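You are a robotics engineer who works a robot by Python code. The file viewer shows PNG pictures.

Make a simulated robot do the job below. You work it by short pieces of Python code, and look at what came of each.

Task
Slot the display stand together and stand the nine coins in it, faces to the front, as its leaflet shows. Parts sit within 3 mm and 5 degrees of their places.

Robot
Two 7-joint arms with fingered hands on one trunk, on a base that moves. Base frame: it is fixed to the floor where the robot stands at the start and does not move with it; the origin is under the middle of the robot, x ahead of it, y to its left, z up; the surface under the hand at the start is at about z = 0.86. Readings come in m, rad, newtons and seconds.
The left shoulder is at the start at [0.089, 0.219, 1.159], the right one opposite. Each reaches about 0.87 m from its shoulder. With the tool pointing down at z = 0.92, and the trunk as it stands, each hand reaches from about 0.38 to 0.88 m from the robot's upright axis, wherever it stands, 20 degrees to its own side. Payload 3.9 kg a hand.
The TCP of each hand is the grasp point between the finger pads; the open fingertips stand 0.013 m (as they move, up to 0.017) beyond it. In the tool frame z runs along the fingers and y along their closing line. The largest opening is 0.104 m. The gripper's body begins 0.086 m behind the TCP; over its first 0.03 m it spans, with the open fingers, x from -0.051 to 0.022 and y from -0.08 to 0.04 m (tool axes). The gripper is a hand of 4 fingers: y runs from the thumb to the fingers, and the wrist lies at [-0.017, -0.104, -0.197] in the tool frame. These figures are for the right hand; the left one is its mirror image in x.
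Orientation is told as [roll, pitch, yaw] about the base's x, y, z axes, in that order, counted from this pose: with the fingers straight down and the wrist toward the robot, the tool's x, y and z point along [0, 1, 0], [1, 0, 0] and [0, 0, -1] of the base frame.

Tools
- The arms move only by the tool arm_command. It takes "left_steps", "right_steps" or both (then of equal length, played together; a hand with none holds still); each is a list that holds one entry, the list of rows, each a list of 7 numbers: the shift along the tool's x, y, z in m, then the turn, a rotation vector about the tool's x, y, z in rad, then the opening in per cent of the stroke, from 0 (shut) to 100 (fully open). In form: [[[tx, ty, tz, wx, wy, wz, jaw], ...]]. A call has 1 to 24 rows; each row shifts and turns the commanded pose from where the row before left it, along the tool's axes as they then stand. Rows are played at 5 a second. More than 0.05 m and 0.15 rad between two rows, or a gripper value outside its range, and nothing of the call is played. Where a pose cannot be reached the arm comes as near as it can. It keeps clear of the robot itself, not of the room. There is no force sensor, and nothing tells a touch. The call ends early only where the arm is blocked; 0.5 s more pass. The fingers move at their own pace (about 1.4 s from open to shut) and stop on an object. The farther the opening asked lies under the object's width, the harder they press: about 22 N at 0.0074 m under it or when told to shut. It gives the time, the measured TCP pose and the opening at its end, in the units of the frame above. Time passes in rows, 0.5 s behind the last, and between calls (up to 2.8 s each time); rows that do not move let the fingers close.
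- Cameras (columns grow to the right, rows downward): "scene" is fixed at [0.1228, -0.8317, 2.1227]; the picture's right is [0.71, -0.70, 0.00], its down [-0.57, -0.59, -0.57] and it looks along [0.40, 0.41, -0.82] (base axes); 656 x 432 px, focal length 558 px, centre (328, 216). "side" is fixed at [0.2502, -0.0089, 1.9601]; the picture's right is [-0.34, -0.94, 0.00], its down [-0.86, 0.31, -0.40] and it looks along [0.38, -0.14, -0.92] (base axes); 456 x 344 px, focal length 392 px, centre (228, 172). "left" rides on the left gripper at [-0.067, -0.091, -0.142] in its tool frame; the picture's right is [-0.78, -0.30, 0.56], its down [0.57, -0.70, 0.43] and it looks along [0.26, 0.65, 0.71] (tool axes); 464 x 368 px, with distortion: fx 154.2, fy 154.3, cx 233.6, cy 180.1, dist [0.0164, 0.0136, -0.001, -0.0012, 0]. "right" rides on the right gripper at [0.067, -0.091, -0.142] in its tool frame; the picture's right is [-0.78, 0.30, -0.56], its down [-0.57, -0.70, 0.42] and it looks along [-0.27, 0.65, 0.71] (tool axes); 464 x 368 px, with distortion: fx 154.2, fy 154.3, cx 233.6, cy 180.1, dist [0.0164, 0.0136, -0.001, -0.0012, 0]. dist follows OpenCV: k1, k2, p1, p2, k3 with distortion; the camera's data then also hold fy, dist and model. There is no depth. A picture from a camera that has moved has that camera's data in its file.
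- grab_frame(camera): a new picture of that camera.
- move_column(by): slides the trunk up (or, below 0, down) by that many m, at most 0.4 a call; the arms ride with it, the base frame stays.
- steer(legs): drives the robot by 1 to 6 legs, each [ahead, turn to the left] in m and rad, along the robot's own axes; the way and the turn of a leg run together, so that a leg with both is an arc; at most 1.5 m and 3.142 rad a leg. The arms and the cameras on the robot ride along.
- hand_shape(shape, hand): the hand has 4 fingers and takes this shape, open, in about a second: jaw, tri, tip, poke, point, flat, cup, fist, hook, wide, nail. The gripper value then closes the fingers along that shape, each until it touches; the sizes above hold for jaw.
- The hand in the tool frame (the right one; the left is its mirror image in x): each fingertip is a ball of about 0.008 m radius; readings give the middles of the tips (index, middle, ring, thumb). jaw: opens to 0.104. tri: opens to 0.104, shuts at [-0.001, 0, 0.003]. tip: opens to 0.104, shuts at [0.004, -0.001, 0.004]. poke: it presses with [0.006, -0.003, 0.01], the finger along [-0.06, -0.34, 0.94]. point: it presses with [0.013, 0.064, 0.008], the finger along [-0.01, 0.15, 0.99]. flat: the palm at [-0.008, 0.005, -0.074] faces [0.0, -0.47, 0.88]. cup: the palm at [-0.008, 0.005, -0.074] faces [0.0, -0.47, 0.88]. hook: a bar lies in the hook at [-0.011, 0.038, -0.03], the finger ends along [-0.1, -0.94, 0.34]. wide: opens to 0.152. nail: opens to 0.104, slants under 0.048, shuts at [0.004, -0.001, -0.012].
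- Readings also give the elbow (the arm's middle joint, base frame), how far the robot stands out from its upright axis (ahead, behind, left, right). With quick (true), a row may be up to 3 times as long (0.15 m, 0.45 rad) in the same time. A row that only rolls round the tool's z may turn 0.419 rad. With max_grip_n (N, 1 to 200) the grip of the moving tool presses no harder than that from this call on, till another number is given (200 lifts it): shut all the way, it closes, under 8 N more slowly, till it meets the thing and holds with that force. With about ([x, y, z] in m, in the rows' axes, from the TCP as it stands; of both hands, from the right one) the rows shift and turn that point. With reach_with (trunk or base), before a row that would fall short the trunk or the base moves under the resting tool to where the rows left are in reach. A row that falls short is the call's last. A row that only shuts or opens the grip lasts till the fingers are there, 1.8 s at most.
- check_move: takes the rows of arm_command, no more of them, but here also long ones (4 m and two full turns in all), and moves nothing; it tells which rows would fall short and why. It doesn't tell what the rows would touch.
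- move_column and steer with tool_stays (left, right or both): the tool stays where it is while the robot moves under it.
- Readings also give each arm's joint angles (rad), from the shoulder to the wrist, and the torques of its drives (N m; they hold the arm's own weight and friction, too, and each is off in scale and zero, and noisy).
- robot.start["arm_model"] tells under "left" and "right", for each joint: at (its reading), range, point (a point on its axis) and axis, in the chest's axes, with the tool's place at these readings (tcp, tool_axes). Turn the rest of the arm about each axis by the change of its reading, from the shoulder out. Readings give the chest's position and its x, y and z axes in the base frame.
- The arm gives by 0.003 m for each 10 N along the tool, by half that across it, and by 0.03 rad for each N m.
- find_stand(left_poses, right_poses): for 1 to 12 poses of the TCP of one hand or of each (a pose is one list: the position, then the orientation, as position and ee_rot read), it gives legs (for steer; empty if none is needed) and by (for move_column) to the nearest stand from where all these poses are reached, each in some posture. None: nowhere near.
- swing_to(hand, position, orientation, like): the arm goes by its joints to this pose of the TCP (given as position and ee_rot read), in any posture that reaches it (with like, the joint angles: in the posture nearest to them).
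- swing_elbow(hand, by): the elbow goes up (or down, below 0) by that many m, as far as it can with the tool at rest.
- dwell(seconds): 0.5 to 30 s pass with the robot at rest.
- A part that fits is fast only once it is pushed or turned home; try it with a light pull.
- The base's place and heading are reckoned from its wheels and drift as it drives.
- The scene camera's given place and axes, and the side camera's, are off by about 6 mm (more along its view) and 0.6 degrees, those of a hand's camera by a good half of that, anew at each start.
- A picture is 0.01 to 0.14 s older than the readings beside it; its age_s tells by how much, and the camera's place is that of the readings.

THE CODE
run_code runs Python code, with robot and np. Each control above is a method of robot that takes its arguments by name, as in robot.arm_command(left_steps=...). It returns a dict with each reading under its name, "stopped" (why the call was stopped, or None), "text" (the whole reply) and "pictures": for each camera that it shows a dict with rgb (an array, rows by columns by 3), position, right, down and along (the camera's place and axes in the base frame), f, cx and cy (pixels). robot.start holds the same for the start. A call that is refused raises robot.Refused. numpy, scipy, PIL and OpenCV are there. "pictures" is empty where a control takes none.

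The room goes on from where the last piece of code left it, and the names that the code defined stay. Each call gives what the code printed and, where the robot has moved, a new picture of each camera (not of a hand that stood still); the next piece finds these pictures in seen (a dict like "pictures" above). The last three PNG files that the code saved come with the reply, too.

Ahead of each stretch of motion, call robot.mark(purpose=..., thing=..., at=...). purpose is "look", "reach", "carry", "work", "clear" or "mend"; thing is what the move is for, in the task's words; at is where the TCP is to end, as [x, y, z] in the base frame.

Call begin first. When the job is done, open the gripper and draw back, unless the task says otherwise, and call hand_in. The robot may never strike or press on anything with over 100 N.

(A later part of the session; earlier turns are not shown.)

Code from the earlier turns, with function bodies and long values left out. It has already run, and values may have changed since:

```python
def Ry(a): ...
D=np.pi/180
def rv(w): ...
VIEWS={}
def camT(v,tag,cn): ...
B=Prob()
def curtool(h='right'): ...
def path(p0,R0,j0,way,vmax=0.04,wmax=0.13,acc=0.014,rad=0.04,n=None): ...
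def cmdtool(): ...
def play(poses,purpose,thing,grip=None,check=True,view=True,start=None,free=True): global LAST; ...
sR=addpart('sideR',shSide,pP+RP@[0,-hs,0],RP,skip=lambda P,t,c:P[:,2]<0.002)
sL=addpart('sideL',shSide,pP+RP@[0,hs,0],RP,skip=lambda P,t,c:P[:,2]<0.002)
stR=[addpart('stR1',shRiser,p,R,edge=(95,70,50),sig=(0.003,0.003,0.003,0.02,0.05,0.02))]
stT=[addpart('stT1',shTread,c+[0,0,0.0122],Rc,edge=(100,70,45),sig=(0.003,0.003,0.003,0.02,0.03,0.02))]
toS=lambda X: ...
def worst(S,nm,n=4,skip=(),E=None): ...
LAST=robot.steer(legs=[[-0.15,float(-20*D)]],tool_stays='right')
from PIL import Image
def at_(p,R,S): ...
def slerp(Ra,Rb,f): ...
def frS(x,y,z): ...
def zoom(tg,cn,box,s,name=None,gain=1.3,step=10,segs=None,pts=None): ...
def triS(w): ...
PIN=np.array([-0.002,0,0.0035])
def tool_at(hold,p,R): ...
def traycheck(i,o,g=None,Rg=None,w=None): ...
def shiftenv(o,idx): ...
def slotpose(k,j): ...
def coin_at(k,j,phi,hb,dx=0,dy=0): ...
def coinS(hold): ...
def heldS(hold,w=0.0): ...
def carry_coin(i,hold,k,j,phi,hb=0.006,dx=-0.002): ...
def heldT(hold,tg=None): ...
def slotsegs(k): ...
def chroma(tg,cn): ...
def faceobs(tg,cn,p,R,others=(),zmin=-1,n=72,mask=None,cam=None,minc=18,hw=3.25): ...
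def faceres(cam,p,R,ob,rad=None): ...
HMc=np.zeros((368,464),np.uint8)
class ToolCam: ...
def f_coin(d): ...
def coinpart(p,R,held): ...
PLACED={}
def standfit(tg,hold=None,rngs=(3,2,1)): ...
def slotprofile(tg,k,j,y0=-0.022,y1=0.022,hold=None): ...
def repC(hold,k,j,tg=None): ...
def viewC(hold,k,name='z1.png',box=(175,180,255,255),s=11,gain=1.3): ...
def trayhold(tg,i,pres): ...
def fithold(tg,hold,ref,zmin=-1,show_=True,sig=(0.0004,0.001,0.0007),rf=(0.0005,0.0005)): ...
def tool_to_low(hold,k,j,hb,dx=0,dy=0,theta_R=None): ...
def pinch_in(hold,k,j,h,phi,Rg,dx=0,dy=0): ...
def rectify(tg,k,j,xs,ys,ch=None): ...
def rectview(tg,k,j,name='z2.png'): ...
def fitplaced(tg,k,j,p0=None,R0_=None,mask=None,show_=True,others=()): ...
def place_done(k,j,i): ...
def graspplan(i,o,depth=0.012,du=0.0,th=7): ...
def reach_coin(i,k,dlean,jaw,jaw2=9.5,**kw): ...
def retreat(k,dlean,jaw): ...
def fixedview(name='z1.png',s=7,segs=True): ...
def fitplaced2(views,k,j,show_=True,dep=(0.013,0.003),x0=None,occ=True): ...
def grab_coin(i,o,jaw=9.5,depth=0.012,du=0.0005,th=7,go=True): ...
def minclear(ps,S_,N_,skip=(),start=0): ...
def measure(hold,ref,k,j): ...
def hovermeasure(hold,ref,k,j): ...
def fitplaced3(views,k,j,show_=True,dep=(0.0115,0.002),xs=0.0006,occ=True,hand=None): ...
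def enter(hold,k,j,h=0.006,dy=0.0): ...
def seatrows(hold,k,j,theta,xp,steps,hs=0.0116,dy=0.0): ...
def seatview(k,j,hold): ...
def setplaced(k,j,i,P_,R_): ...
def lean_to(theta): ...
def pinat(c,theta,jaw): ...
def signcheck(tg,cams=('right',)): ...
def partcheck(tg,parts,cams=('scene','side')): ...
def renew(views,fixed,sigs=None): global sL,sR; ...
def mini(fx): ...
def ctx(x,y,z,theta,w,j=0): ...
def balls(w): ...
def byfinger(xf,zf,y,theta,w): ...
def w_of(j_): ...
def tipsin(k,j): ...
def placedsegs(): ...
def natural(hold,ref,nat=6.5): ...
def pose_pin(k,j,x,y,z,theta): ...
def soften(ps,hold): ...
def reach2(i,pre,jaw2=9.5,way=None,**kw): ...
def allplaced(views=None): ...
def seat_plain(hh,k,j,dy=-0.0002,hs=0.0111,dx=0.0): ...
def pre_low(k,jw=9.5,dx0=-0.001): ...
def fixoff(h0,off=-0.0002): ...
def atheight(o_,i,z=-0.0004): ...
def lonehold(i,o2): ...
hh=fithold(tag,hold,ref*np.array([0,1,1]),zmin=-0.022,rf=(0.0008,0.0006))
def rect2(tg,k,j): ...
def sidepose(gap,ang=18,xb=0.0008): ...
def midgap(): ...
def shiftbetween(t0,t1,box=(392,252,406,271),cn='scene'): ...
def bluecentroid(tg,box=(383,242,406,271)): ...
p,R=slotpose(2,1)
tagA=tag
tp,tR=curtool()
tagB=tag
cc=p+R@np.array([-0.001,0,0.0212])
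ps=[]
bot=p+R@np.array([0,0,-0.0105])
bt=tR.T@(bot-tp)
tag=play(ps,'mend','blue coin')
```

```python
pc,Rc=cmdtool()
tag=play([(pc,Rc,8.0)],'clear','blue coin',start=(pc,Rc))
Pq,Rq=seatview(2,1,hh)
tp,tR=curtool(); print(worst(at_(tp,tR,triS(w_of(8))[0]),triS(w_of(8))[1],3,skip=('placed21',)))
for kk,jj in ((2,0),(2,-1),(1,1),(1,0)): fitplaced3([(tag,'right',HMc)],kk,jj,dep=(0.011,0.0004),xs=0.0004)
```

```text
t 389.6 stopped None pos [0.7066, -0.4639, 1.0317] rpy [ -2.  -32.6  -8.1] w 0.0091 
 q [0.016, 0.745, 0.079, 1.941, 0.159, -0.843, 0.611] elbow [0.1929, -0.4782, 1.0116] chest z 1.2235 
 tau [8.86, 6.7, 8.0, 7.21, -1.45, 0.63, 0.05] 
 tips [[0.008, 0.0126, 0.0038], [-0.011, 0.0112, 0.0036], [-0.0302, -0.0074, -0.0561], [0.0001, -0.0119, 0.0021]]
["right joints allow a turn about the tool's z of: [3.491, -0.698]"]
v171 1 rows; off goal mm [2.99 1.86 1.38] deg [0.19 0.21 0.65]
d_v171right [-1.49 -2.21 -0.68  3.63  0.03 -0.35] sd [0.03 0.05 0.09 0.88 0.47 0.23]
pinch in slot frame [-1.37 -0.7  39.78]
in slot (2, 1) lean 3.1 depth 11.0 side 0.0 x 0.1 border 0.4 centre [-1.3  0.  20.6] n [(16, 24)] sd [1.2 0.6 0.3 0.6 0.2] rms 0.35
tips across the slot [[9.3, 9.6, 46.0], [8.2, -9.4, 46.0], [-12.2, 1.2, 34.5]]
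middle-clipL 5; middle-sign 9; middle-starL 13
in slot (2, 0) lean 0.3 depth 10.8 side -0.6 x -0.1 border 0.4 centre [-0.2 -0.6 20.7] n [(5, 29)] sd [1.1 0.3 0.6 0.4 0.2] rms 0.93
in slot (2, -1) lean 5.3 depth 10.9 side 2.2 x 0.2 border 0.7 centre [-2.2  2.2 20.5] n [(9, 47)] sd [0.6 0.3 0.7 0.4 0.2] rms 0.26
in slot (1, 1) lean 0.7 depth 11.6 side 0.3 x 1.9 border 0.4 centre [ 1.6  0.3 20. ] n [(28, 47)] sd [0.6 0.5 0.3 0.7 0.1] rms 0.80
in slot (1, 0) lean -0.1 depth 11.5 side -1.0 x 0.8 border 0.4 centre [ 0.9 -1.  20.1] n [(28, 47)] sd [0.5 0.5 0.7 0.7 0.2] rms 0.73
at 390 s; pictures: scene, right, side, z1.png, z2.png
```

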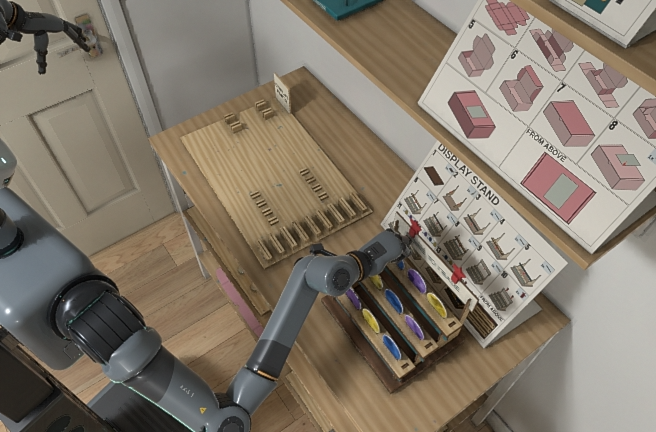

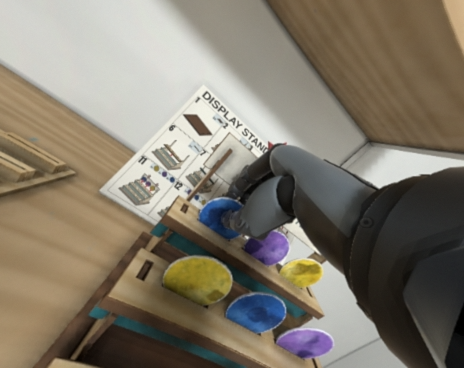

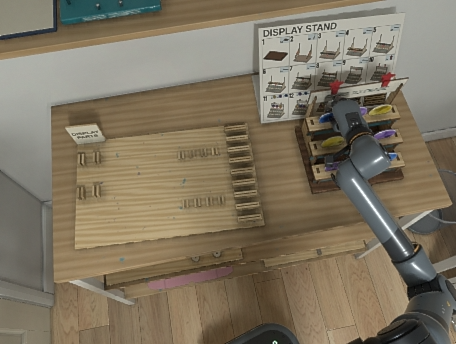

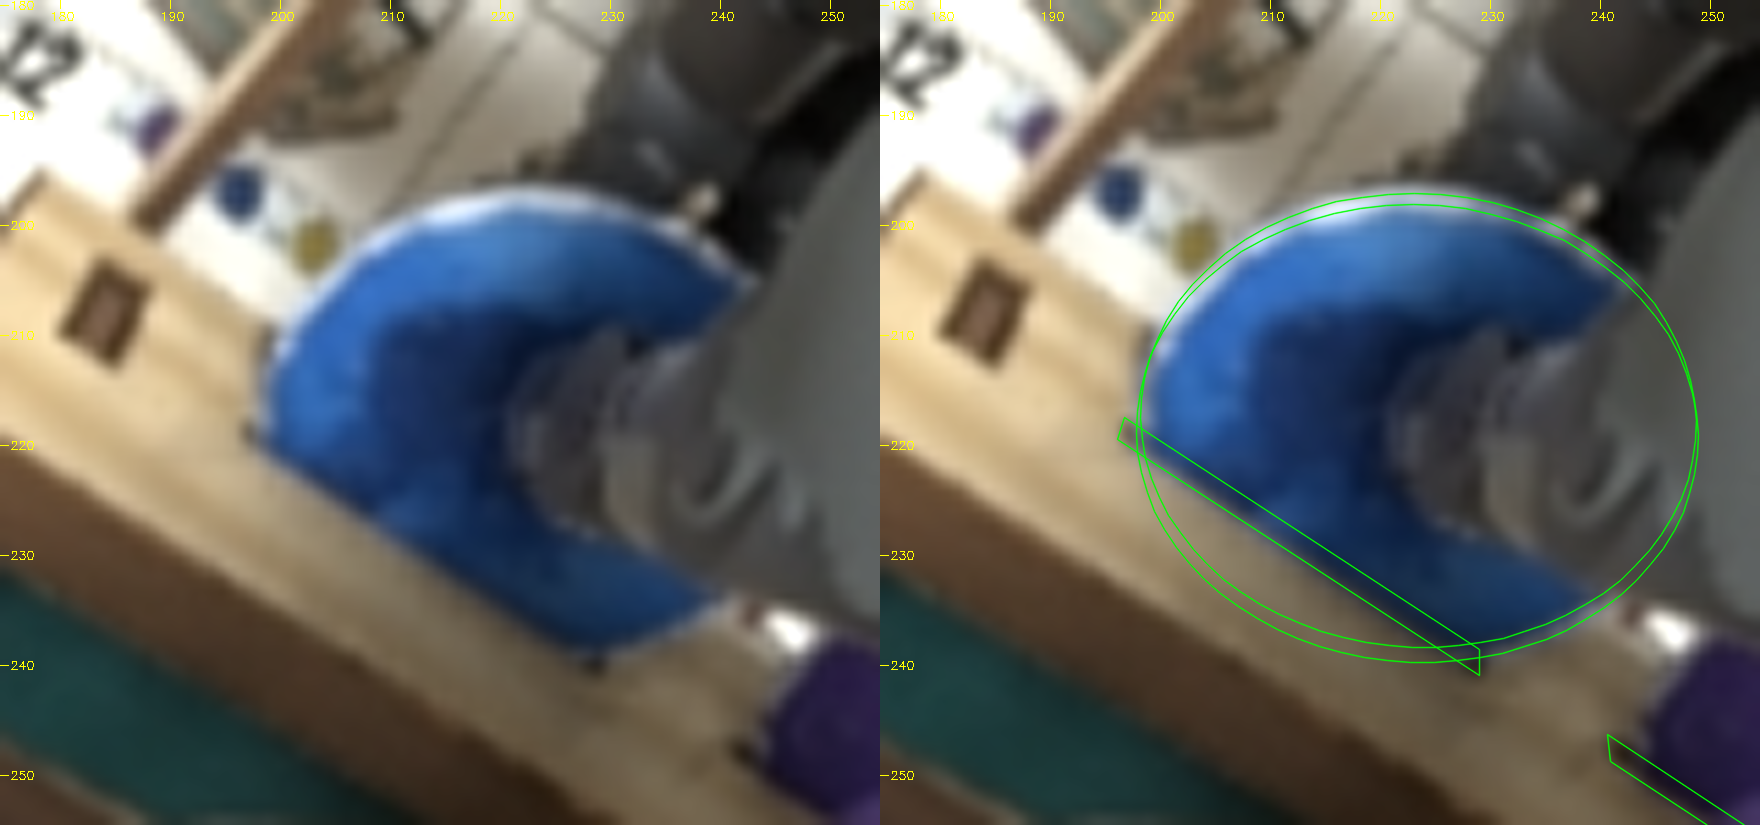

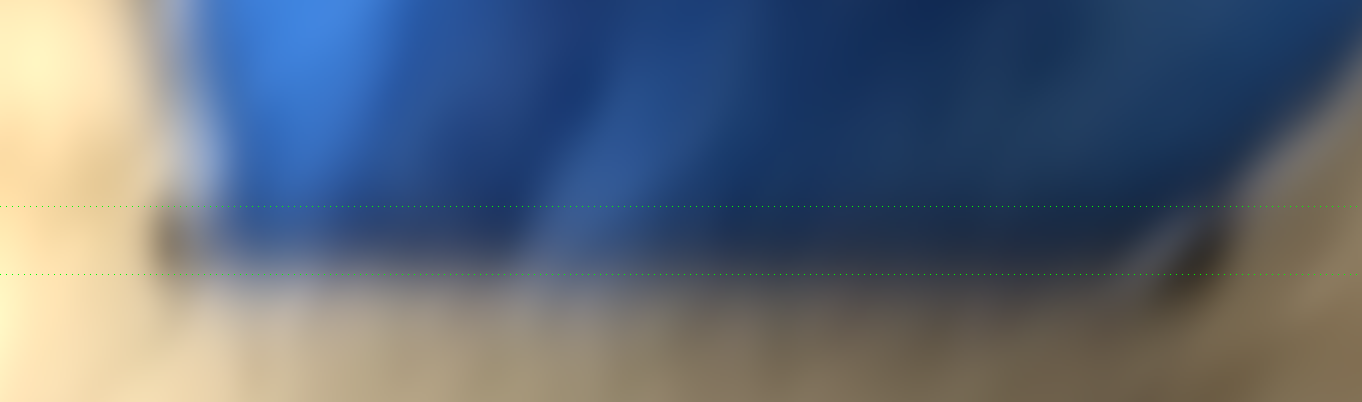

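```python
import inspect
print(tag)
print(cmdtool())
print(slotpose(2,1))
```

```text
v171
(array([ 0.7043, -0.4643,  1.0313]), array([[ 0.1676,  0.831 ,  0.5305],
       [ 0.9854, -0.1248, -0.1159],
       [-0.0301,  0.5422, -0.8397]]))
(array([ 0.7071, -0.4661,  0.9886]), array([[ 0.9855,  0.17  ,  0.    ],
       [-0.17  ,  0.9855,  0.    ],
       [ 0.    ,  0.    ,  1.    ]]))
at 390 s; pictures: none, as the robot has not moved
```

```python
p0,R0=cmdtool()
ps_,Rs0=slotpose(2,1)
S8,N8=triS(w_of(8))
print(len(S8),len(N8))
print('PIN now',(Rs0.T@(p0+R0@PIN-ps_))*1000, 'S',toS(p0))
print(worst(at_(p0,R0,S8),N8,5))
for off,jw in [((-1,0,2),8.5),((-1.8,0,8),9.5),((-4,0,19),10),((-10,6,33),10)]:
    p=p0+Rs0@np.array(off)/1000
    print(off,jw,toS(p),worst(at_(p,R0,triS(w_of(jw))[0]),N8,4))
print(LAST['right_opening'] if 'right_opening' in LAST else [k for k in LAST.keys()])
```

```text
65 65
PIN now [-1.2265 -0.7242 39.8316] S [0.0484 0.0754 0.1535]
thumb-placed21 0; index-placed21 4; middle-placed21 4; middle-clipL 5; middle-sign 9
(-1, 0, 2) 8.5 [0.0474 0.0754 0.1555] thumb-placed21 1; index-placed21 4; middle-placed21 4; middle-clipL 6
(-1.8, 0, 8) 9.5 [0.0466 0.0755 0.1615] thumb-placed21 2; index-placed21 4; middle-placed21 4; middle-clipL 6
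(-4, 0, 19) 10 [0.0444 0.0755 0.1725] thumb-placed21 4; middle-clipL 7; index-placed21 9; middle-placed21 10
(-10, 6, 33) 10 [0.0384 0.0815 0.1865] middle-clipL 12; thumb-placed21 14; middle-starL 17; middle-sign 18
['stopped', 'text', 'time', 'left_position', 'left_ee_rot', 'left_width', 'left_shape', 'left_fingertips', 'left_joint angles', 'left_joint torques', 'left_elbow', 'right_position', 'right_ee_rot', 'right_width', 'right_shape', 'right_fingertips', 'right_joint angles', 'right_joint torques', 'right_elbow', "right joints allow a turn about the tool's z of", 'trunk travel left (down, up)', 'robot x, y, heading', 'stands out', 'chest position', 'chest axes', 'pictures']
at 390 s; pictures: none, as the robot has not moved
```

```python
print(frS(-8,215,190),toS(frS(-8,215,190)),frS(-0.008,0.215,0.190))
R12=pose_pin(2,1,0,0,0,12)[1]
pre=[(p0+Rs0@np.array(o)/1000,R0,jw) for o,jw in [((-1,0,2),8),((-1.8,0,8),8),((-4,0,19),8)]]
pa=p0+Rs0@np.array((-10,6,33))/1000
print(toS(pa))
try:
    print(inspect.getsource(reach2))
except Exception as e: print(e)
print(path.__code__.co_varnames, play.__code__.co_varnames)
print(LAST['right_width'],LAST['right_position'],LAST['left_position'],LAST['robot x, y, heading'])
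```

```text
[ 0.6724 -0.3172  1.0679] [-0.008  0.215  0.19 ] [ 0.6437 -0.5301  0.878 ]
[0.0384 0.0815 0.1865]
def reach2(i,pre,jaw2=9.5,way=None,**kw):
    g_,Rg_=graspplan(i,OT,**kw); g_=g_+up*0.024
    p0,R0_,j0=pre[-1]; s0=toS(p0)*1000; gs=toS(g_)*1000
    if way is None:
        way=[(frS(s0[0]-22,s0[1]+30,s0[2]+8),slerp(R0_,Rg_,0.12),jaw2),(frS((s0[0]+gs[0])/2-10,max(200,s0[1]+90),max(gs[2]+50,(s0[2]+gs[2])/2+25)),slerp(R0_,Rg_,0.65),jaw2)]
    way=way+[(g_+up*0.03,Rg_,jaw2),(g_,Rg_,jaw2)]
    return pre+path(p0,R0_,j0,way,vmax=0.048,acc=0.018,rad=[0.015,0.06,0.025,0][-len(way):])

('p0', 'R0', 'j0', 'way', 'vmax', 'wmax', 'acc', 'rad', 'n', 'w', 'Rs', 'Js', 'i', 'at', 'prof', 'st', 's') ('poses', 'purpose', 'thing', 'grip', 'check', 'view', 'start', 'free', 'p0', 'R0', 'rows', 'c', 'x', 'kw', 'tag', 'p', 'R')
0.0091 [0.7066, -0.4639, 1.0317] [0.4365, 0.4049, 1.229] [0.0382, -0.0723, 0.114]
at 390 s; pictures: none, as the robot has not moved
```

```python
pre=[(p0+Rs0@np.array(o)/1000,R0,jw) for o,jw in [((-0.8,0,1.5),8),((-1.6,0,7),8),((-3.5,0,17),8)]]
pl,Rl,jl=pre[-1]
way=[(p0+Rs0@np.array((-12,6,36))/1000,R0,8),(frS(-8,205,196),slerp(R0,R12,0.6),8),(frS(-40,295,205),R12,100)]
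rest=path(pl,Rl,jl,way,vmax=0.04,acc=0.016,rad=[0.015,0.04,0])
poses=pre+rest
print(len(poses))
for i,(p,R,jw) in enumerate(poses):
    S_,N_=triS(w_of(jw))
    print(i,np.round(toS(p)*1000,1),round(jw,1),worst(at_(p,R,S_),N_,3))
minclear(poses,*triS(w_of(8)))
```

```text
12
0 [ 47.6  75.4 155. ] 8 thumb-placed21 1; index-placed21 4; middle-placed21 4
1 [ 46.8  75.5 160.5] 8 thumb-placed21 1; index-placed21 3; middle-placed21 4
2 [ 44.9  75.5 170.5] 8 thumb-placed21 2; index-placed21 7; middle-clipL 7
3 [ 41.   78.3 179.3] 8.0 thumb-placed21 8; middle-clipL 10; index-placed21 13
4 [ 32.1  93.6 190.1] 8.0 middle-clipL 19; middle-placed21 23; thumb-placed21 23
5 [ 19.9 127.4 191.9] 8.0 middle-post1 30; middle-sign 35; index-post1 36
6 [  7.7 161.2 193.7] 8.0 
7 [ -4.4 195.  195.7] 8.0 
8 [-16.5 228.8 198.4] 32.4 
9 [-28.5 262.6 201.8] 66.9 
10 [-36.6 285.5 204.1] 90.3 
11 [-40. 295. 205.] 100.0 
margin 0.33; thumb-placed21 1@0; index-placed21 3@1; middle-placed21 4@1; middle-clipL 6@0; middle-sign 9@0; middle-starL 12@1; index-clipL 14@2; index-sign 15@0
at 390 s; pictures: none, as the robot has not moved
```

```python
tag=play(poses,'clear','the top-left blue coin',grip=200,start=(p0,R0))
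print(tag,LAST['stopped'],toS(np.array(LAST['right_position'])),LAST['right_width'])
print(bluecentroid(tag))
fixedview()
```

```text
t 392.5 stopped None pos [0.656, -0.2322, 1.0834] rpy [ -0.1 -12.1  -9.3] w 0.0671 
 q [0.504, 0.635, -0.347, 2.136, 0.19, -1.724, 0.874] elbow [0.3184, -0.4138, 1.0364] chest z 1.2257 
 tau [11.92, 3.14, 6.74, 5.41, -1.73, 0.35, 0.1] 
 tips [[0.0113, 0.0435, 0.0044], [-0.0112, 0.0428, 0.0042], [-0.0296, -0.0068, -0.054], [0.0002, -0.0431, 0.0025]]
["right joints allow a turn about the tool's z of: [0.524, -4.189]"]
v172 12 rows; off goal mm [0.29 2.44 0.45] deg [ 0.12 -0.1   0.34]
v172 None [-0.0387  0.2959  0.2054] 0.0671
[394.84 257.08 167.33]
at 394 s; pictures: scene, right, side, z1.png
```

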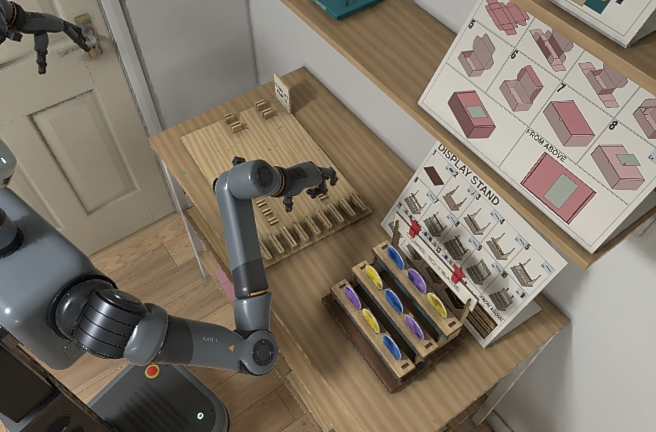

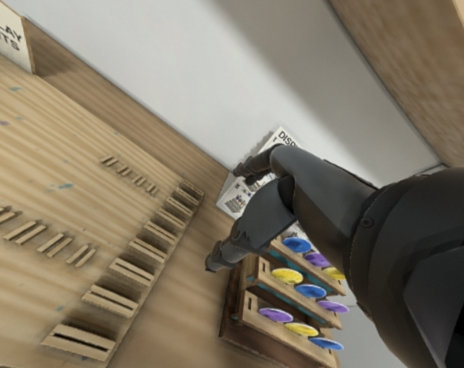

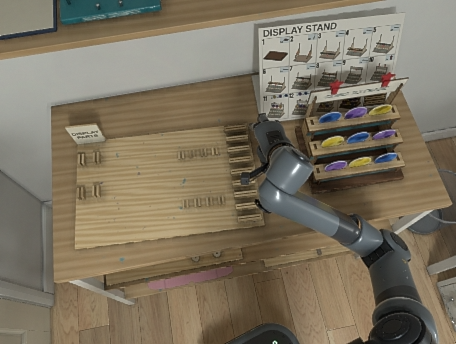

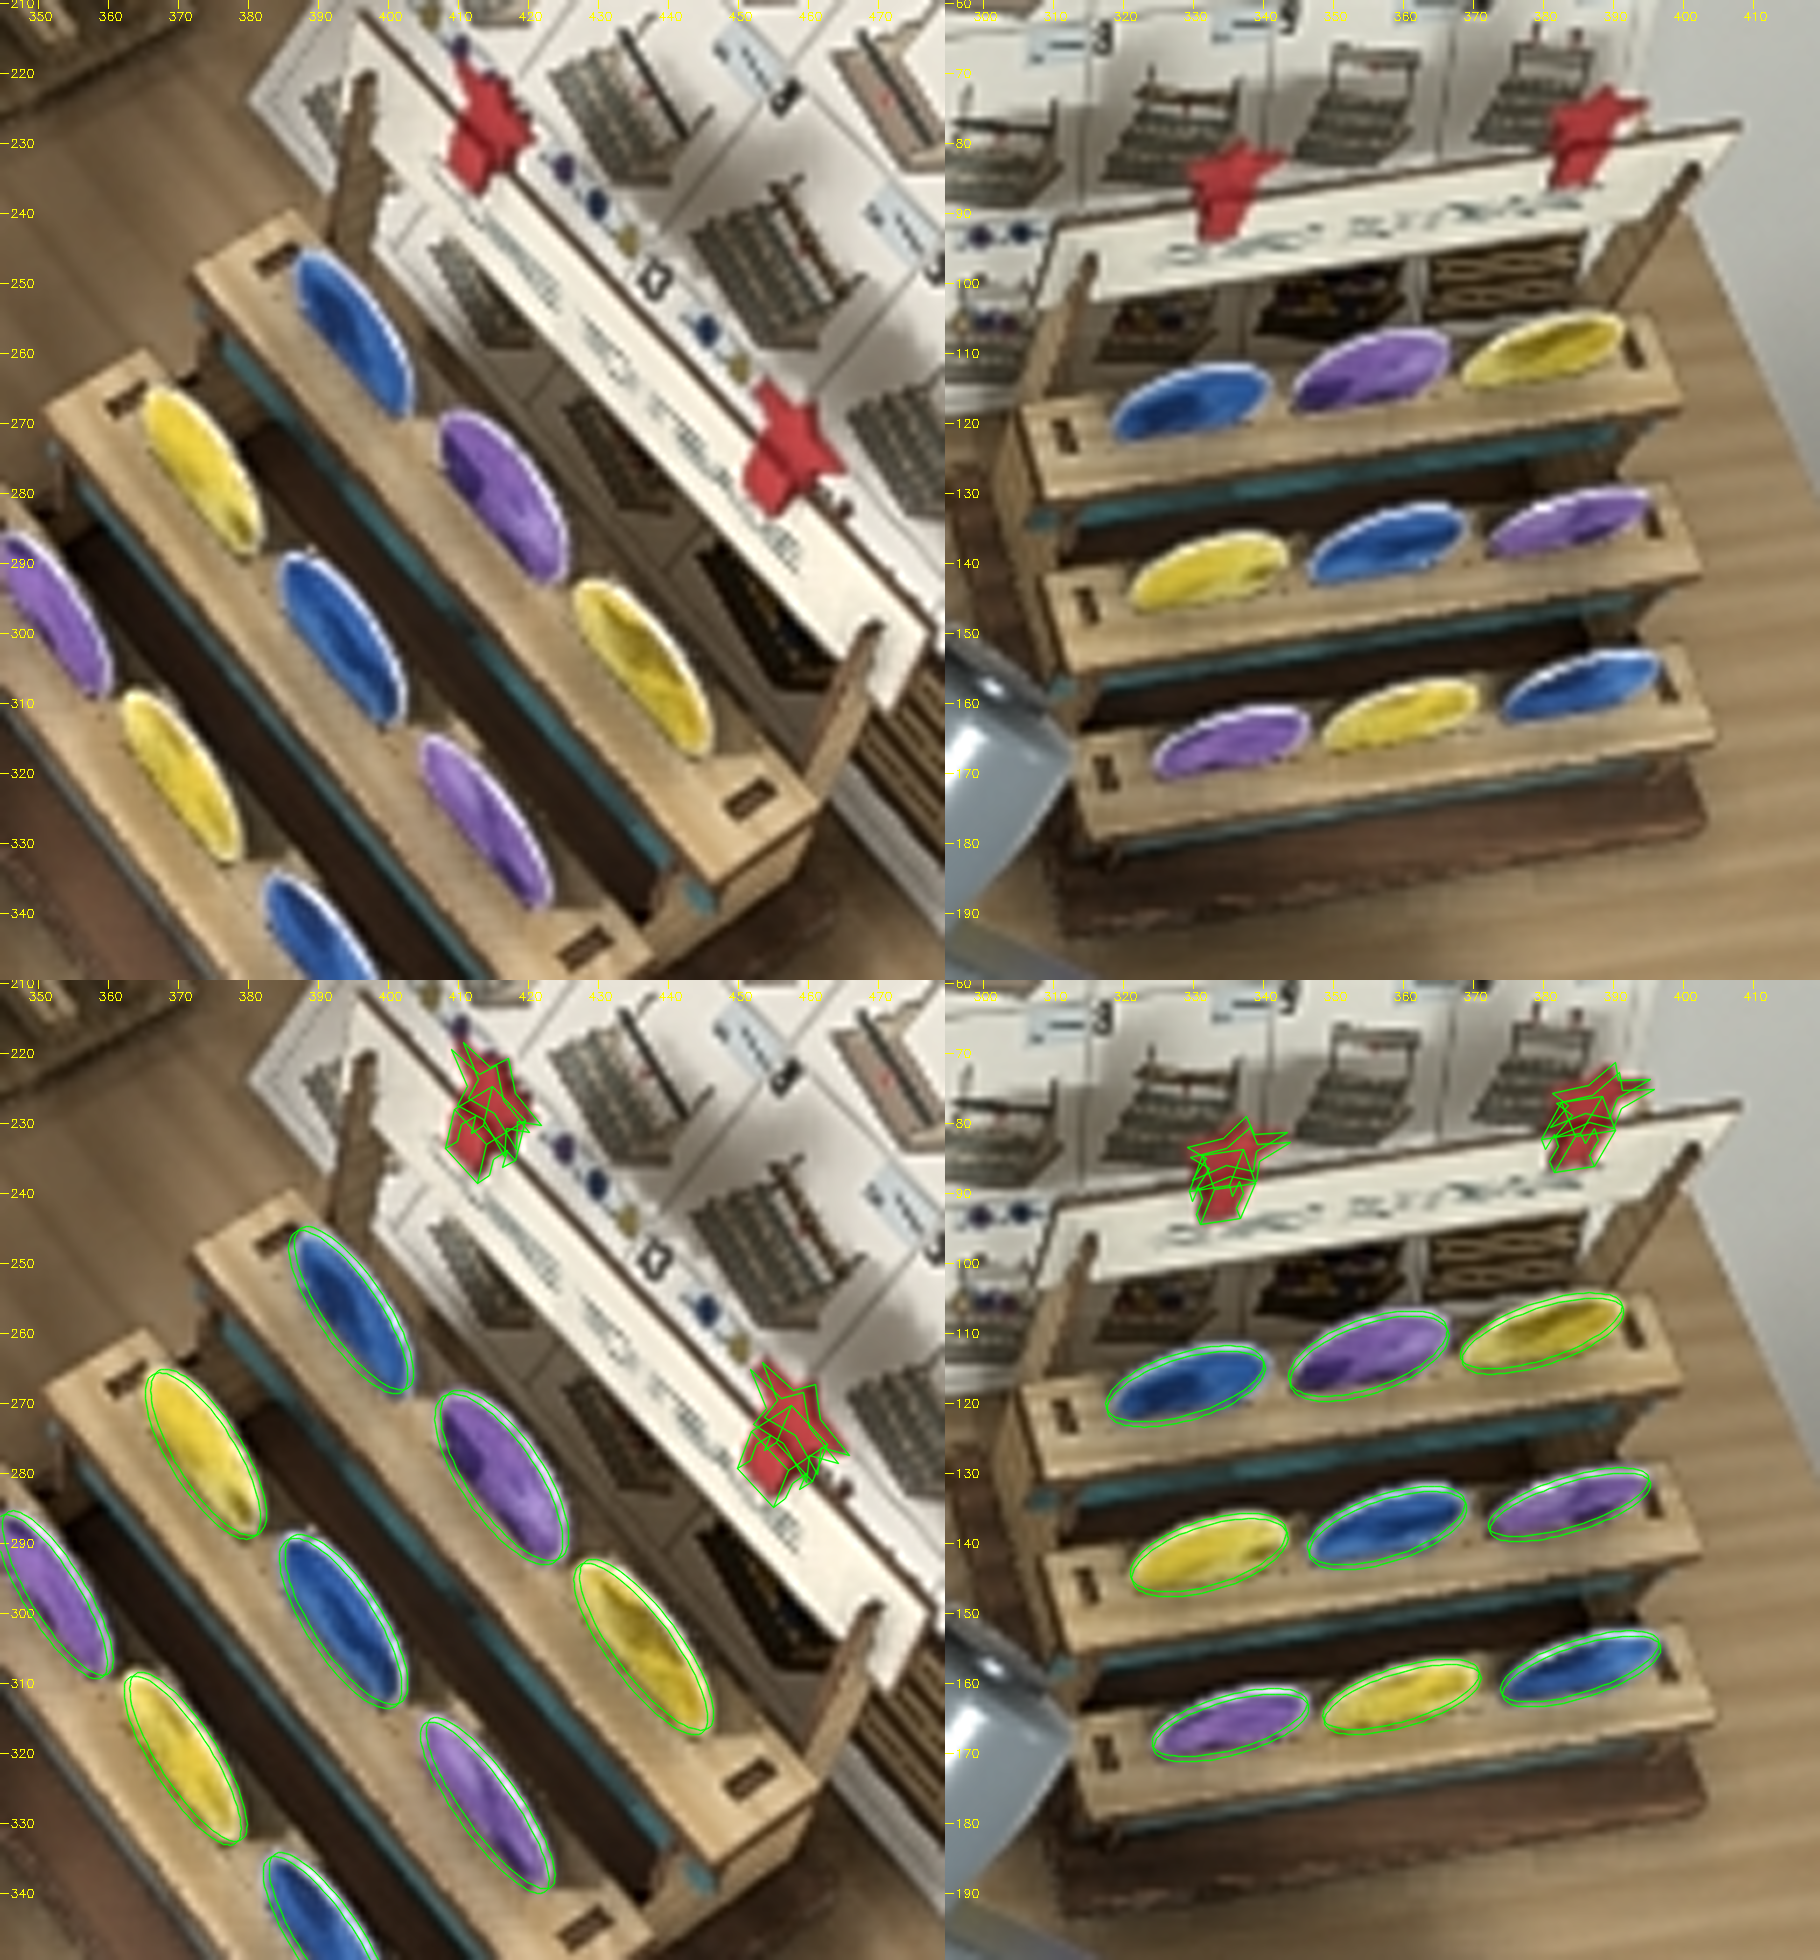

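```python
allplaced()
partcheck(tag,[sL,sR]+list(stT)+list(stR))
try: signcheck(tag)
except Exception as e: print('signcheck',e)
```

```text
in slot (2, 0) lean 1.0 depth 11.3 side -0.6 x -0.2 border 0.6 centre [-0.6 -0.6 20.3] n [(11, 0), (10, 0)] sd [0.9 0.5 0.8 0.6 0.4] rms 0.35
in slot (2, -1) lean 5.1 depth 11.3 side 1.9 x -0.5 border 0.6 centre [-2.8  1.9 20.2] n [(11, 0), (11, 0)] sd [1.  0.5 0.9 0.8 0.4] rms 0.59
in slot (2, 1) lean 3.6 depth 11.3 side 0.4 x -0.2 border 0.6 centre [-1.8  0.4 20.3] n [(11, 0), (11, 0)] sd [0.8 0.5 0.8 0.6 0.4] rms 0.28
in slot (1, -1) lean 4.8 depth 11.3 side -0.3 x -0.2 border 0.6 centre [-2.3 -0.3 20.2] n [(11, 0), (10, 0)] sd [0.8 0.5 0.9 0.6 0.4] rms 0.32
in slot (1, 0) lean -0.3 depth 11.2 side 0.7 x -0.1 border 0.6 centre [-0.   0.7 20.3] n [(11, 0), (11, 0)] sd [0.9 0.5 0.7 0.6 0.4] rms 0.24
in slot (1, 1) lean 0.4 depth 11.3 side 1.4 x -0.3 border 0.6 centre [-0.5  1.4 20.3] n [(11, 0), (11, 0)] sd [0.9 0.5 0.9 0.7 0.4] rms 0.47
in slot (0, -1) lean -0.2 depth 11.2 side 0.3 x -0.1 border 0.6 centre [-0.   0.3 20.3] n [(11, 0), (10, 0)] sd [0.8 0.5 0.9 0.6 0.4] rms 0.30
in slot (0, 0) lean 0.5 depth 11.3 side 1.2 x -0.3 border 0.6 centre [-0.5  1.2 20.3] n [(10, 0), (11, 0)] sd [0.9 0.5 1.  0.7 0.4] rms 0.49
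in slot (0, 1) lean -0.1 depth 11.3 side -0.3 x -0.2 border 0.6 centre [-0.2 -0.3 20.3] n [(11, 0), (11, 0)] sd [0.9 0.5 0.9 0.6 0.4] rms 0.34
v172 sideL [-0.   0.2] 0.04; sideR [-0.2  0.6] -0.40; stT1 [0.2 0.4] -0.13; stT2 [-0.1  0.6] 0.00; stT3 [0.2 0.4] -0.11; stR1 [-0.4 -0. ] -0.24; stR2 [-0.   0.1] -0.02; stR3 [-0.1 -0. ] -0.02; stS [-0.2  0.7] -0.07
v172 [ 89.28  -0.24 214.14] [-0.02 -1.88 -0.03] bottom x 91.05
at 394 s; pictures: none, as the robot has not moved
```

```python
for (kk,jj),(i_,(P_,R_),_) in PLACED.items():
    p_,Rs_=slotpose(kk,jj)
    Rl_=Rs_.T@R_
    print((kk,jj),i_,'stored centre',(Rs_.T@(P_-p_)*1000).round(1),'lean',round(np.degrees(np.arctan2(-Rl_[0,2],Rl_[2,2])),1))
# several fresh fixed-camera frames (no motion) are all the same at rest; just add the hand camera's view
print(B.v.keys().__len__())
for kk,jj in [(2,-1),(1,1),(0,0),(1,-1),(2,1),(2,0)]:
    for cams_ in (['scene'],['side']):
        print(cams_,end=' ')
        fitplaced3([(tag,cn,None) for cn in cams_],kk,jj,dep=(0.0113,0.0003))
```

```text
(2, 0) 2 stored centre [-0.7 -0.1 20.3] lean 1.1
(2, -1) 3 stored centre [-2.6  2.5 20.6] lean 5.5
(2, 1) 8 stored centre [-1.8  2.  20.7] lean 4.6
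(1, -1) 1 stored centre [-2.  -1.2 20.5] lean 4.7
(1, 0) 7 stored centre [ 0.1  0.5 20.6] lean -0.0
(1, 1) 4 stored centre [ 0.3  0.5 20.6] lean -0.4
(0, -1) 6 stored centre [ 0.1 -0.1 20.6] lean -0.0
(0, 0) 5 stored centre [ 0.3  1.4 20.6] lean -0.1
(0, 1) 0 stored centre [-0.1 -0.6 20.6] lean 0.4
717
['scene'] in slot (2, -1) lean 5.4 depth 11.3 side 2.8 x -0.1 border 0.6 centre [-2.6  2.8 20.1] n [(11, 0)] sd [0.9 0.3 1.1 0.6 0.4] rms 0.45
['side'] in slot (2, -1) lean 5.5 depth 11.3 side 0.2 x -0.1 border 0.6 centre [-2.6  0.2 20.1] n [(11, 0)] sd [1.1 0.3 1.3 0.6 0.4] rms 0.55
['scene'] in slot (1, 1) lean 0.7 depth 11.3 side 1.8 x -0.1 border 0.6 centre [-0.4  1.8 20.3] n [(11, 0)] sd [0.9 0.3 1.1 0.6 0.4] rms 0.34
['side'] in slot (1, 1) lean 0.5 depth 11.3 side 0.5 x -0.1 border 0.6 centre [-0.3  0.5 20.2] n [(11, 0)] sd [1.  0.3 1.3 0.6 0.4] rms 0.48
['scene'] in slot (0, 0) lean 0.7 depth 11.3 side 2.6 x -0.2 border 0.6 centre [-0.5  2.6 20.2] n [(11, 0)] sd [0.9 0.3 1.5 0.6 0.4] rms 0.58
['side'] in slot (0, 0) lean 0.6 depth 11.3 side 0.3 x -0.1 border 0.6 centre [-0.3  0.3 20.3] n [(11, 0)] sd [1.  0.3 1.2 0.6 0.4] rms 0.36
['scene'] in slot (1, -1) lean 4.8 depth 11.3 side 0.2 x -0.1 border 0.6 centre [-2.2  0.2 20.2] n [(11, 0)] sd [0.8 0.3 1.1 0.6 0.4] rms 0.27
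['side'] in slot (1, -1) lean 4.9 depth 11.3 side -1.4 x -0.0 border 0.6 centre [-2.2 -1.4 20.2] n [(10, 0)] sd [1.  0.3 1.5 0.6 0.4] rms 0.23
['scene'] in slot (2, 1) lean 3.6 depth 11.3 side 0.9 x -0.1 border 0.6 centre [-1.7  0.9 20.2] n [(11, 0)] sd [0.9 0.3 1.1 0.6 0.4] rms 0.28
['side'] in slot (2, 1) lean 3.7 depth 11.3 side -0.2 x -0.0 border 0.6 centre [-1.7 -0.2 20.2] n [(11, 0)] sd [1.  0.3 1.  0.6 0.4] rms 0.15
['scene'] in slot (2, 0) lean 1.1 depth 11.3 side -0.2 x -0.1 border 0.6 centre [-0.6 -0.2 20.2] n [(11, 0)] sd [0.9 0.3 1.1 0.6 0.4] rms 0.39
['side'] in slot (2, 0) lean 1.1 depth 11.3 side -1.1 x -0.0 border 0.6 centre [-0.5 -1.1 20.3] n [(10, 0)] sd [1.  0.3 1.2 0.6 0.4] rms 0.18
at 394 s; pictures: none, as the robot has not moved
```

```python
def getimg(tg,cn):
    return (VIEWS[(tg,cn)] if (tg,cn) in VIEWS else VIEWS[tg+cn]).img
def ycent(tg,cn='scene',box=(424,290,449,320)):
    im=getimg(tg,cn).astype(float)[box[1]:box[3],box[0]:box[2]]
    w_=np.clip(((im[...,1]-im[...,2])/(im.sum(2)+30)-0.15)/0.08,0,1)
    yy_,xx_=np.mgrid[box[1]:box[3],box[0]:box[2]]
    return np.round([(w_*xx_).sum()/(w_.sum()+1e-9),(w_*yy_).sum()/(w_.sum()+1e-9),w_.sum()],2)
for n_ in range(118,173):
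    tg='v%d'%n_
    try:
        a_=ycent(tg); b_=ycent(tg,'side',(366,102,394,118))
        try:
            cam=camT(B.v,tg,'right'); pos_=toS(np.array(cam[0]))*1000
        except Exception as e: pos_=str(e)[:30]
        print(tg,a_,b_,np.round(pos_) if not isinstance(pos_,str) else pos_)
    except Exception as e: print(tg,'--',str(e)[:40])
```

```text
v118 [0. 0. 0.] [381.13 108.95  68.81] 'Cam' object is not subscripta
v119 [438.22 306.11 137.36] [390.5  107.03   1.31] 'Cam' object is not subscripta
v120 [438.26 306.12 136.8 ] [390.05 106.84   2.45] 'Cam' object is not subscripta
v121 [438.45 306.2  132.71] [382.11 109.2   91.75] 'Cam' object is not subscripta
v122 [438.44 306.2  132.59] [382.1  109.22  91.7 ] 'Cam' object is not subscripta
v123 [438.47 306.2  132.78] [382.12 109.2   91.61] 'Cam' object is not subscripta
v124 [438.44 306.17 131.99] [382.18 109.16  90.64] 'Cam' object is not subscripta
v125 [438.4  306.24 131.37] [382.17 109.27  90.35] 'Cam' object is not subscripta
v126 [437.49 305.98 113.66] [381.98 109.63  79.82] 'Cam' object is not subscripta
v127 [437.52 305.97 112.72] [381.94 109.62  79.62] 'Cam' object is not subscripta
v128 [437.49 305.95 112.7 ] [381.96 109.62  79.45] 'Cam' object is not subscripta
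v129 [443.13 313.65   9.16] [379.65 110.23  57.83] 'Cam' object is not subscripta
v130 [440.35 307.65  24.44] [379.77 110.25  59.21] 'Cam' object is not subscripta
v131 [438.59 305.41  52.58] [380.22 110.1   66.04] 'Cam' object is not subscripta
v132 [438.72 305.47  47.3 ] [380.05 109.88  57.97] 'Cam' object is not subscripta
v133 [437.53 305.98 111.99] [381.96 109.61  78.61] 'Cam' object is not subscripta
v134 [437.52 305.97 112.18] [381.97 109.61  78.95] 'Cam' object is not subscripta
v135 [437.39 305.86 114.05] [388.63 107.02   6.93] 'Cam' object is not subscripta
v136 [437.26 305.89 117.45] [386.83 107.57  22.08] 'Cam' object is not subscripta
v137 [437.17 305.87 119.07] [385.46 107.93  35.11] 'Cam' object is not subscripta
v138 [437.19 305.87 119.09] [385.47 107.93  35.03] 'Cam' object is not subscripta
v139 [437.53 305.99 111.5 ] [381.94 109.62  78.91] 'Cam' object is not subscripta
v140 [437.53 306.   112.28] [381.94 109.62  78.67] 'Cam' object is not subscripta
v141 [437.52 305.98 112.35] [381.99 109.6   78.39] 'Cam' object is not subscripta
v142 [437.54 305.96 112.59] [381.98 109.58  79.55] 'Cam' object is not subscripta
v143 [437.53 305.96 112.47] [381.98 109.6   79.04] 'Cam' object is not subscripta
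v144 [437.51 305.96 113.09] [381.95 109.57  78.15] 'Cam' object is not subscripta
v145 [437.53 305.99 112.11] [381.93 109.59  78.16] 'Cam' object is not subscripta
v146 [437.53 305.99 111.92] [381.92 109.59  78.35] 'Cam' object is not subscripta
v147 [437.55 306.05 112.59] [381.93 109.61  79.  ] 'Cam' object is not subscripta
v148 [437.56 305.99 111.91] [381.92 109.59  78.01] 'Cam' object is not subscripta
v149 [437.52 305.96 111.51] [381.9  109.61  78.56] 'Cam' object is not subscripta
v150 [437.56 305.99 111.78] [381.95 109.6   78.91] 'Cam' object is not subscripta
v151 [437.57 306.01 111.49] [381.94 109.62  79.11] 'Cam' object is not subscripta
v152 [437.54 305.99 111.63] [381.92 109.63  79.13] 'Cam' object is not subscripta
v153 [437.52 306.06 113.22] [381.87 109.74  81.77] 'Cam' object is not subscripta
v154 [437.55 306.06 113.14] [381.97 109.66  79.8 ] 'Cam' object is not subscripta
v155 [437.51 306.   112.56] [381.95 109.65  79.49] 'Cam' object is not subscripta
v156 [437.53 306.02 112.66] [381.93 109.65  79.45] 'Cam' object is not subscripta
v157 [437.58 306.02 109.12] [381.95 109.6   78.43] 'Cam' object is not subscripta
v158 [437.55 305.98 111.91] [381.95 109.62  78.7 ] 'Cam' object is not subscripta
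v159 [437.55 306.01 111.46] [381.96 109.6   78.41] 'Cam' object is not subscripta
v160 [437.53 306.   112.53] [381.97 109.6   78.  ] 'Cam' object is not subscripta
v161 [437.55 305.95 110.06] [381.97 109.6   78.54] 'Cam' object is not subscripta
v162 [437.55 305.98 111.97] [382.02 109.59  78.42] 'Cam' object is not subscripta
v163 [437.54 305.99 111.95] [381.97 109.58  77.99] 'Cam' object is not subscripta
v164 [437.54 305.96 112.5 ] [381.95 109.58  78.1 ] 'Cam' object is not subscripta
v165 [437.57 305.99 112.53] [382.06 109.58  78.9 ] 'Cam' object is not subscripta
v166 [437.53 305.99 111.71] [381.98 109.61  78.78] 'Cam' object is not subscripta
v167 [437.54 305.94 112.17] [381.99 109.61  79.44] 'Cam' object is not subscripta
v168 [437.59 305.99 109.04] [382.02 109.6   78.73] 'Cam' object is not subscripta
v169 [437.58 305.97 109.26] [382.01 109.59  78.42] 'Cam' object is not subscripta
v170 [437.63 306.03 109.16] [382.05 109.59  79.12] 'Cam' object is not subscripta
v171 [437.56 305.99 109.4 ] [381.98 109.61  78.9 ] 'Cam' object is not subscripta
v172 [437.52 305.95 112.03] [381.95 109.64  79.42] 'Cam' object is not subscripta
at 394 s; pictures: none, as the robot has not moved
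```

```python
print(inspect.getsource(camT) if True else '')
cam=camT(B.v,'v172','right'); print([a for a in dir(cam) if not a.startswith('_')])
print([n_ for n_ in range(118,173) if 'd_v%dright'%n_ in B.v])
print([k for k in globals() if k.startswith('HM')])
```

```text
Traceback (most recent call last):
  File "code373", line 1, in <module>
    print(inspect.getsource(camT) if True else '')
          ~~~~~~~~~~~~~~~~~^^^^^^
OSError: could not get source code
at 394 s; pictures: none, as the robot has not moved
```

```python
cam=camT(B.v,'v172','right'); print([a for a in dir(cam) if not a.startswith('_')])
print([n_ for n_ in range(118,173) if 'd_v%dright'%n_ in B.v])
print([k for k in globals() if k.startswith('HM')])
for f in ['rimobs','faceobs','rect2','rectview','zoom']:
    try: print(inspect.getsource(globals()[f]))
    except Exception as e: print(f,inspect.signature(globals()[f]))
```

```text
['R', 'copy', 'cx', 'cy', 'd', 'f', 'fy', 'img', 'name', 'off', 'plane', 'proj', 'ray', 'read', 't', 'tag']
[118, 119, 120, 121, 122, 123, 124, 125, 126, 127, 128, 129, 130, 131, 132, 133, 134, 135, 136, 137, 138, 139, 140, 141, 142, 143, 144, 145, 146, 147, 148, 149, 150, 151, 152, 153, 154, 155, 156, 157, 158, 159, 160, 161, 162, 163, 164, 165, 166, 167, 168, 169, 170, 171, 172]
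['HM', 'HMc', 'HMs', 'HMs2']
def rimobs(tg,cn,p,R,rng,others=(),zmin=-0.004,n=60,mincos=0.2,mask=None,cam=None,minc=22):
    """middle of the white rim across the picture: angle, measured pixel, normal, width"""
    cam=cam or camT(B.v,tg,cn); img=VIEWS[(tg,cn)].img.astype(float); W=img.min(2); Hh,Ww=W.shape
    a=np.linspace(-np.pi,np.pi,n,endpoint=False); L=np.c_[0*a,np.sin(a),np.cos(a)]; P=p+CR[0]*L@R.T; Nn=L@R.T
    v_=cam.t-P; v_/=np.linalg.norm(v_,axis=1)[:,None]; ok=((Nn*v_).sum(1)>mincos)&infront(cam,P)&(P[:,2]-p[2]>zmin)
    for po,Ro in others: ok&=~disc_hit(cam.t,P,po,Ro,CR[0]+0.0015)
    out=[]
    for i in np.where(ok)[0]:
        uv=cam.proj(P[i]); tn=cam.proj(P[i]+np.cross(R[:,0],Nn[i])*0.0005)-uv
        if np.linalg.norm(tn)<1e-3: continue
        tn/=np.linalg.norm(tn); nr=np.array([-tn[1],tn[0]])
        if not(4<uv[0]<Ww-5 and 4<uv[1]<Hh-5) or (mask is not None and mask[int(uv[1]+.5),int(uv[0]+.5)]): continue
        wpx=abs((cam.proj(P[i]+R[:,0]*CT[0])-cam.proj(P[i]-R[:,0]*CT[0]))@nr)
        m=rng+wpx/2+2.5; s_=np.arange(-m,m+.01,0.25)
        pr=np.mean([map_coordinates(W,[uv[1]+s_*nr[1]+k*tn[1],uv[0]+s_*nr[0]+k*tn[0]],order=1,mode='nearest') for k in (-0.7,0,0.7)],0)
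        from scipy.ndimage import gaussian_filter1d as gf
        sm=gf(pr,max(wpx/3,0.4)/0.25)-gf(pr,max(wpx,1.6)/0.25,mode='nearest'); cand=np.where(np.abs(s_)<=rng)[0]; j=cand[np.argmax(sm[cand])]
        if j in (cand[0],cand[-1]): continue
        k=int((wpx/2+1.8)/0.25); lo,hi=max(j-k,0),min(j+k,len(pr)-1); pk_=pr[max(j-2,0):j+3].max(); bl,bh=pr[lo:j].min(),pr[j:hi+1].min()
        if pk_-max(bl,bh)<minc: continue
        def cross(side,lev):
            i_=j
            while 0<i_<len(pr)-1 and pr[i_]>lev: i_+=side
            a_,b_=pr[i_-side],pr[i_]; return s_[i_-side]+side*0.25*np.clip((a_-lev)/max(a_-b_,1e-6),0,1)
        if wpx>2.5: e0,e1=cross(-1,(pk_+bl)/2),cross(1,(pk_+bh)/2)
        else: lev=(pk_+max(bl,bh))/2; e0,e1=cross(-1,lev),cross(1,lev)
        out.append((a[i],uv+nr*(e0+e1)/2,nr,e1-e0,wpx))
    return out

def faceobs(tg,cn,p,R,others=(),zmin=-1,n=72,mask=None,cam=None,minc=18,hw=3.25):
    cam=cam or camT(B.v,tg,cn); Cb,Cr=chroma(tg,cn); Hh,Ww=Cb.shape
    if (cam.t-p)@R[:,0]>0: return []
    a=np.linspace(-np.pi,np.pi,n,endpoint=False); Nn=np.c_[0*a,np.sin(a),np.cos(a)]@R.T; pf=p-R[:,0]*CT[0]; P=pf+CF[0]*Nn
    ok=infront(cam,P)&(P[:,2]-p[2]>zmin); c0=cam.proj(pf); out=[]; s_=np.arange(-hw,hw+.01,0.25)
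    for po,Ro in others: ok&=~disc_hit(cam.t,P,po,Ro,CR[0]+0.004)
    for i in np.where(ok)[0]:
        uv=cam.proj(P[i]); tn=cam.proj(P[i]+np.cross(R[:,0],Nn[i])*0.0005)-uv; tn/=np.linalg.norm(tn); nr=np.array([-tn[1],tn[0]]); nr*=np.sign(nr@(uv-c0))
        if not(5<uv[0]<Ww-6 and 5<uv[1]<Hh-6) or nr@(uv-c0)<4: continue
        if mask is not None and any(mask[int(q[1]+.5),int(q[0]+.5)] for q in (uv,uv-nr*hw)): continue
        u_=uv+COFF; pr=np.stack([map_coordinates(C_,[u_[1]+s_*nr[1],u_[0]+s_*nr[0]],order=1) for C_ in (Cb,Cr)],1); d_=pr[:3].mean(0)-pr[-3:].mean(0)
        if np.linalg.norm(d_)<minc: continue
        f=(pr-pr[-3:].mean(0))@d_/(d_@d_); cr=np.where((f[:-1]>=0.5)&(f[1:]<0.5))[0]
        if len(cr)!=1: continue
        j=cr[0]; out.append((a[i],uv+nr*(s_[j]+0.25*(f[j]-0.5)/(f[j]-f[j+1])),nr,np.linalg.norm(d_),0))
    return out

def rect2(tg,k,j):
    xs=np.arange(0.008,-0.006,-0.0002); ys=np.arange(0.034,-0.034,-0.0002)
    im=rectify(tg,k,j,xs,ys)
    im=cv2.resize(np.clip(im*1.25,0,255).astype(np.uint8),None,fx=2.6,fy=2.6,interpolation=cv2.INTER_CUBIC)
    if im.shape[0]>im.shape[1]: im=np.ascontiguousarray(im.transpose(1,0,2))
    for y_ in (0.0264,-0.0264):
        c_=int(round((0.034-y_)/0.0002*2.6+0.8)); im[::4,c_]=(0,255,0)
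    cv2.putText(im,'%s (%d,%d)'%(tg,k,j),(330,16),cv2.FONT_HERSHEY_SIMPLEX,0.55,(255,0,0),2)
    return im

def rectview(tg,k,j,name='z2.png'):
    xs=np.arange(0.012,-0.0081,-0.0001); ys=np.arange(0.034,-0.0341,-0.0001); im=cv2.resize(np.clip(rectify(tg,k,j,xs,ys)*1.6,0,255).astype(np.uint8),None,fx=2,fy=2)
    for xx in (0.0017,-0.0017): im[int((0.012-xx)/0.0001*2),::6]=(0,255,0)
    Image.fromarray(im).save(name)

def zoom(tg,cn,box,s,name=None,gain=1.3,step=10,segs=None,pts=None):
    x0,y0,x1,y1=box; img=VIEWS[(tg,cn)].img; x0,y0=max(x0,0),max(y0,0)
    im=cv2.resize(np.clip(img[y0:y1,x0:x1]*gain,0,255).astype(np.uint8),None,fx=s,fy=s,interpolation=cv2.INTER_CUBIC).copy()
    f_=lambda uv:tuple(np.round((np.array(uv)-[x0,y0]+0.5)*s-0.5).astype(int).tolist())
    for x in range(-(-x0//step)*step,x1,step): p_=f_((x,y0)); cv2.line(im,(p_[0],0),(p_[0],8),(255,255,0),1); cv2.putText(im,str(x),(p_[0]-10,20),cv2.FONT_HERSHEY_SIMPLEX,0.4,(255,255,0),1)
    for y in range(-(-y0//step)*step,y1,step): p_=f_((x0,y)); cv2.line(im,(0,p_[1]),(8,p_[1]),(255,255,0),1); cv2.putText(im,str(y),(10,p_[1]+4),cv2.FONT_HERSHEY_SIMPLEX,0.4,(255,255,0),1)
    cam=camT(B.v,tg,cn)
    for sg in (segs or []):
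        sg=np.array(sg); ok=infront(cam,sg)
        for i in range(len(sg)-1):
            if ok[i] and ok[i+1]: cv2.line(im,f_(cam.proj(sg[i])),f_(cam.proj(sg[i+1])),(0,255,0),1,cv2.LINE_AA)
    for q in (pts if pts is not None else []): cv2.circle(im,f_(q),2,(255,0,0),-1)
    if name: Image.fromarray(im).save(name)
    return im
at 394 s; pictures: none, as the robot has not moved
```

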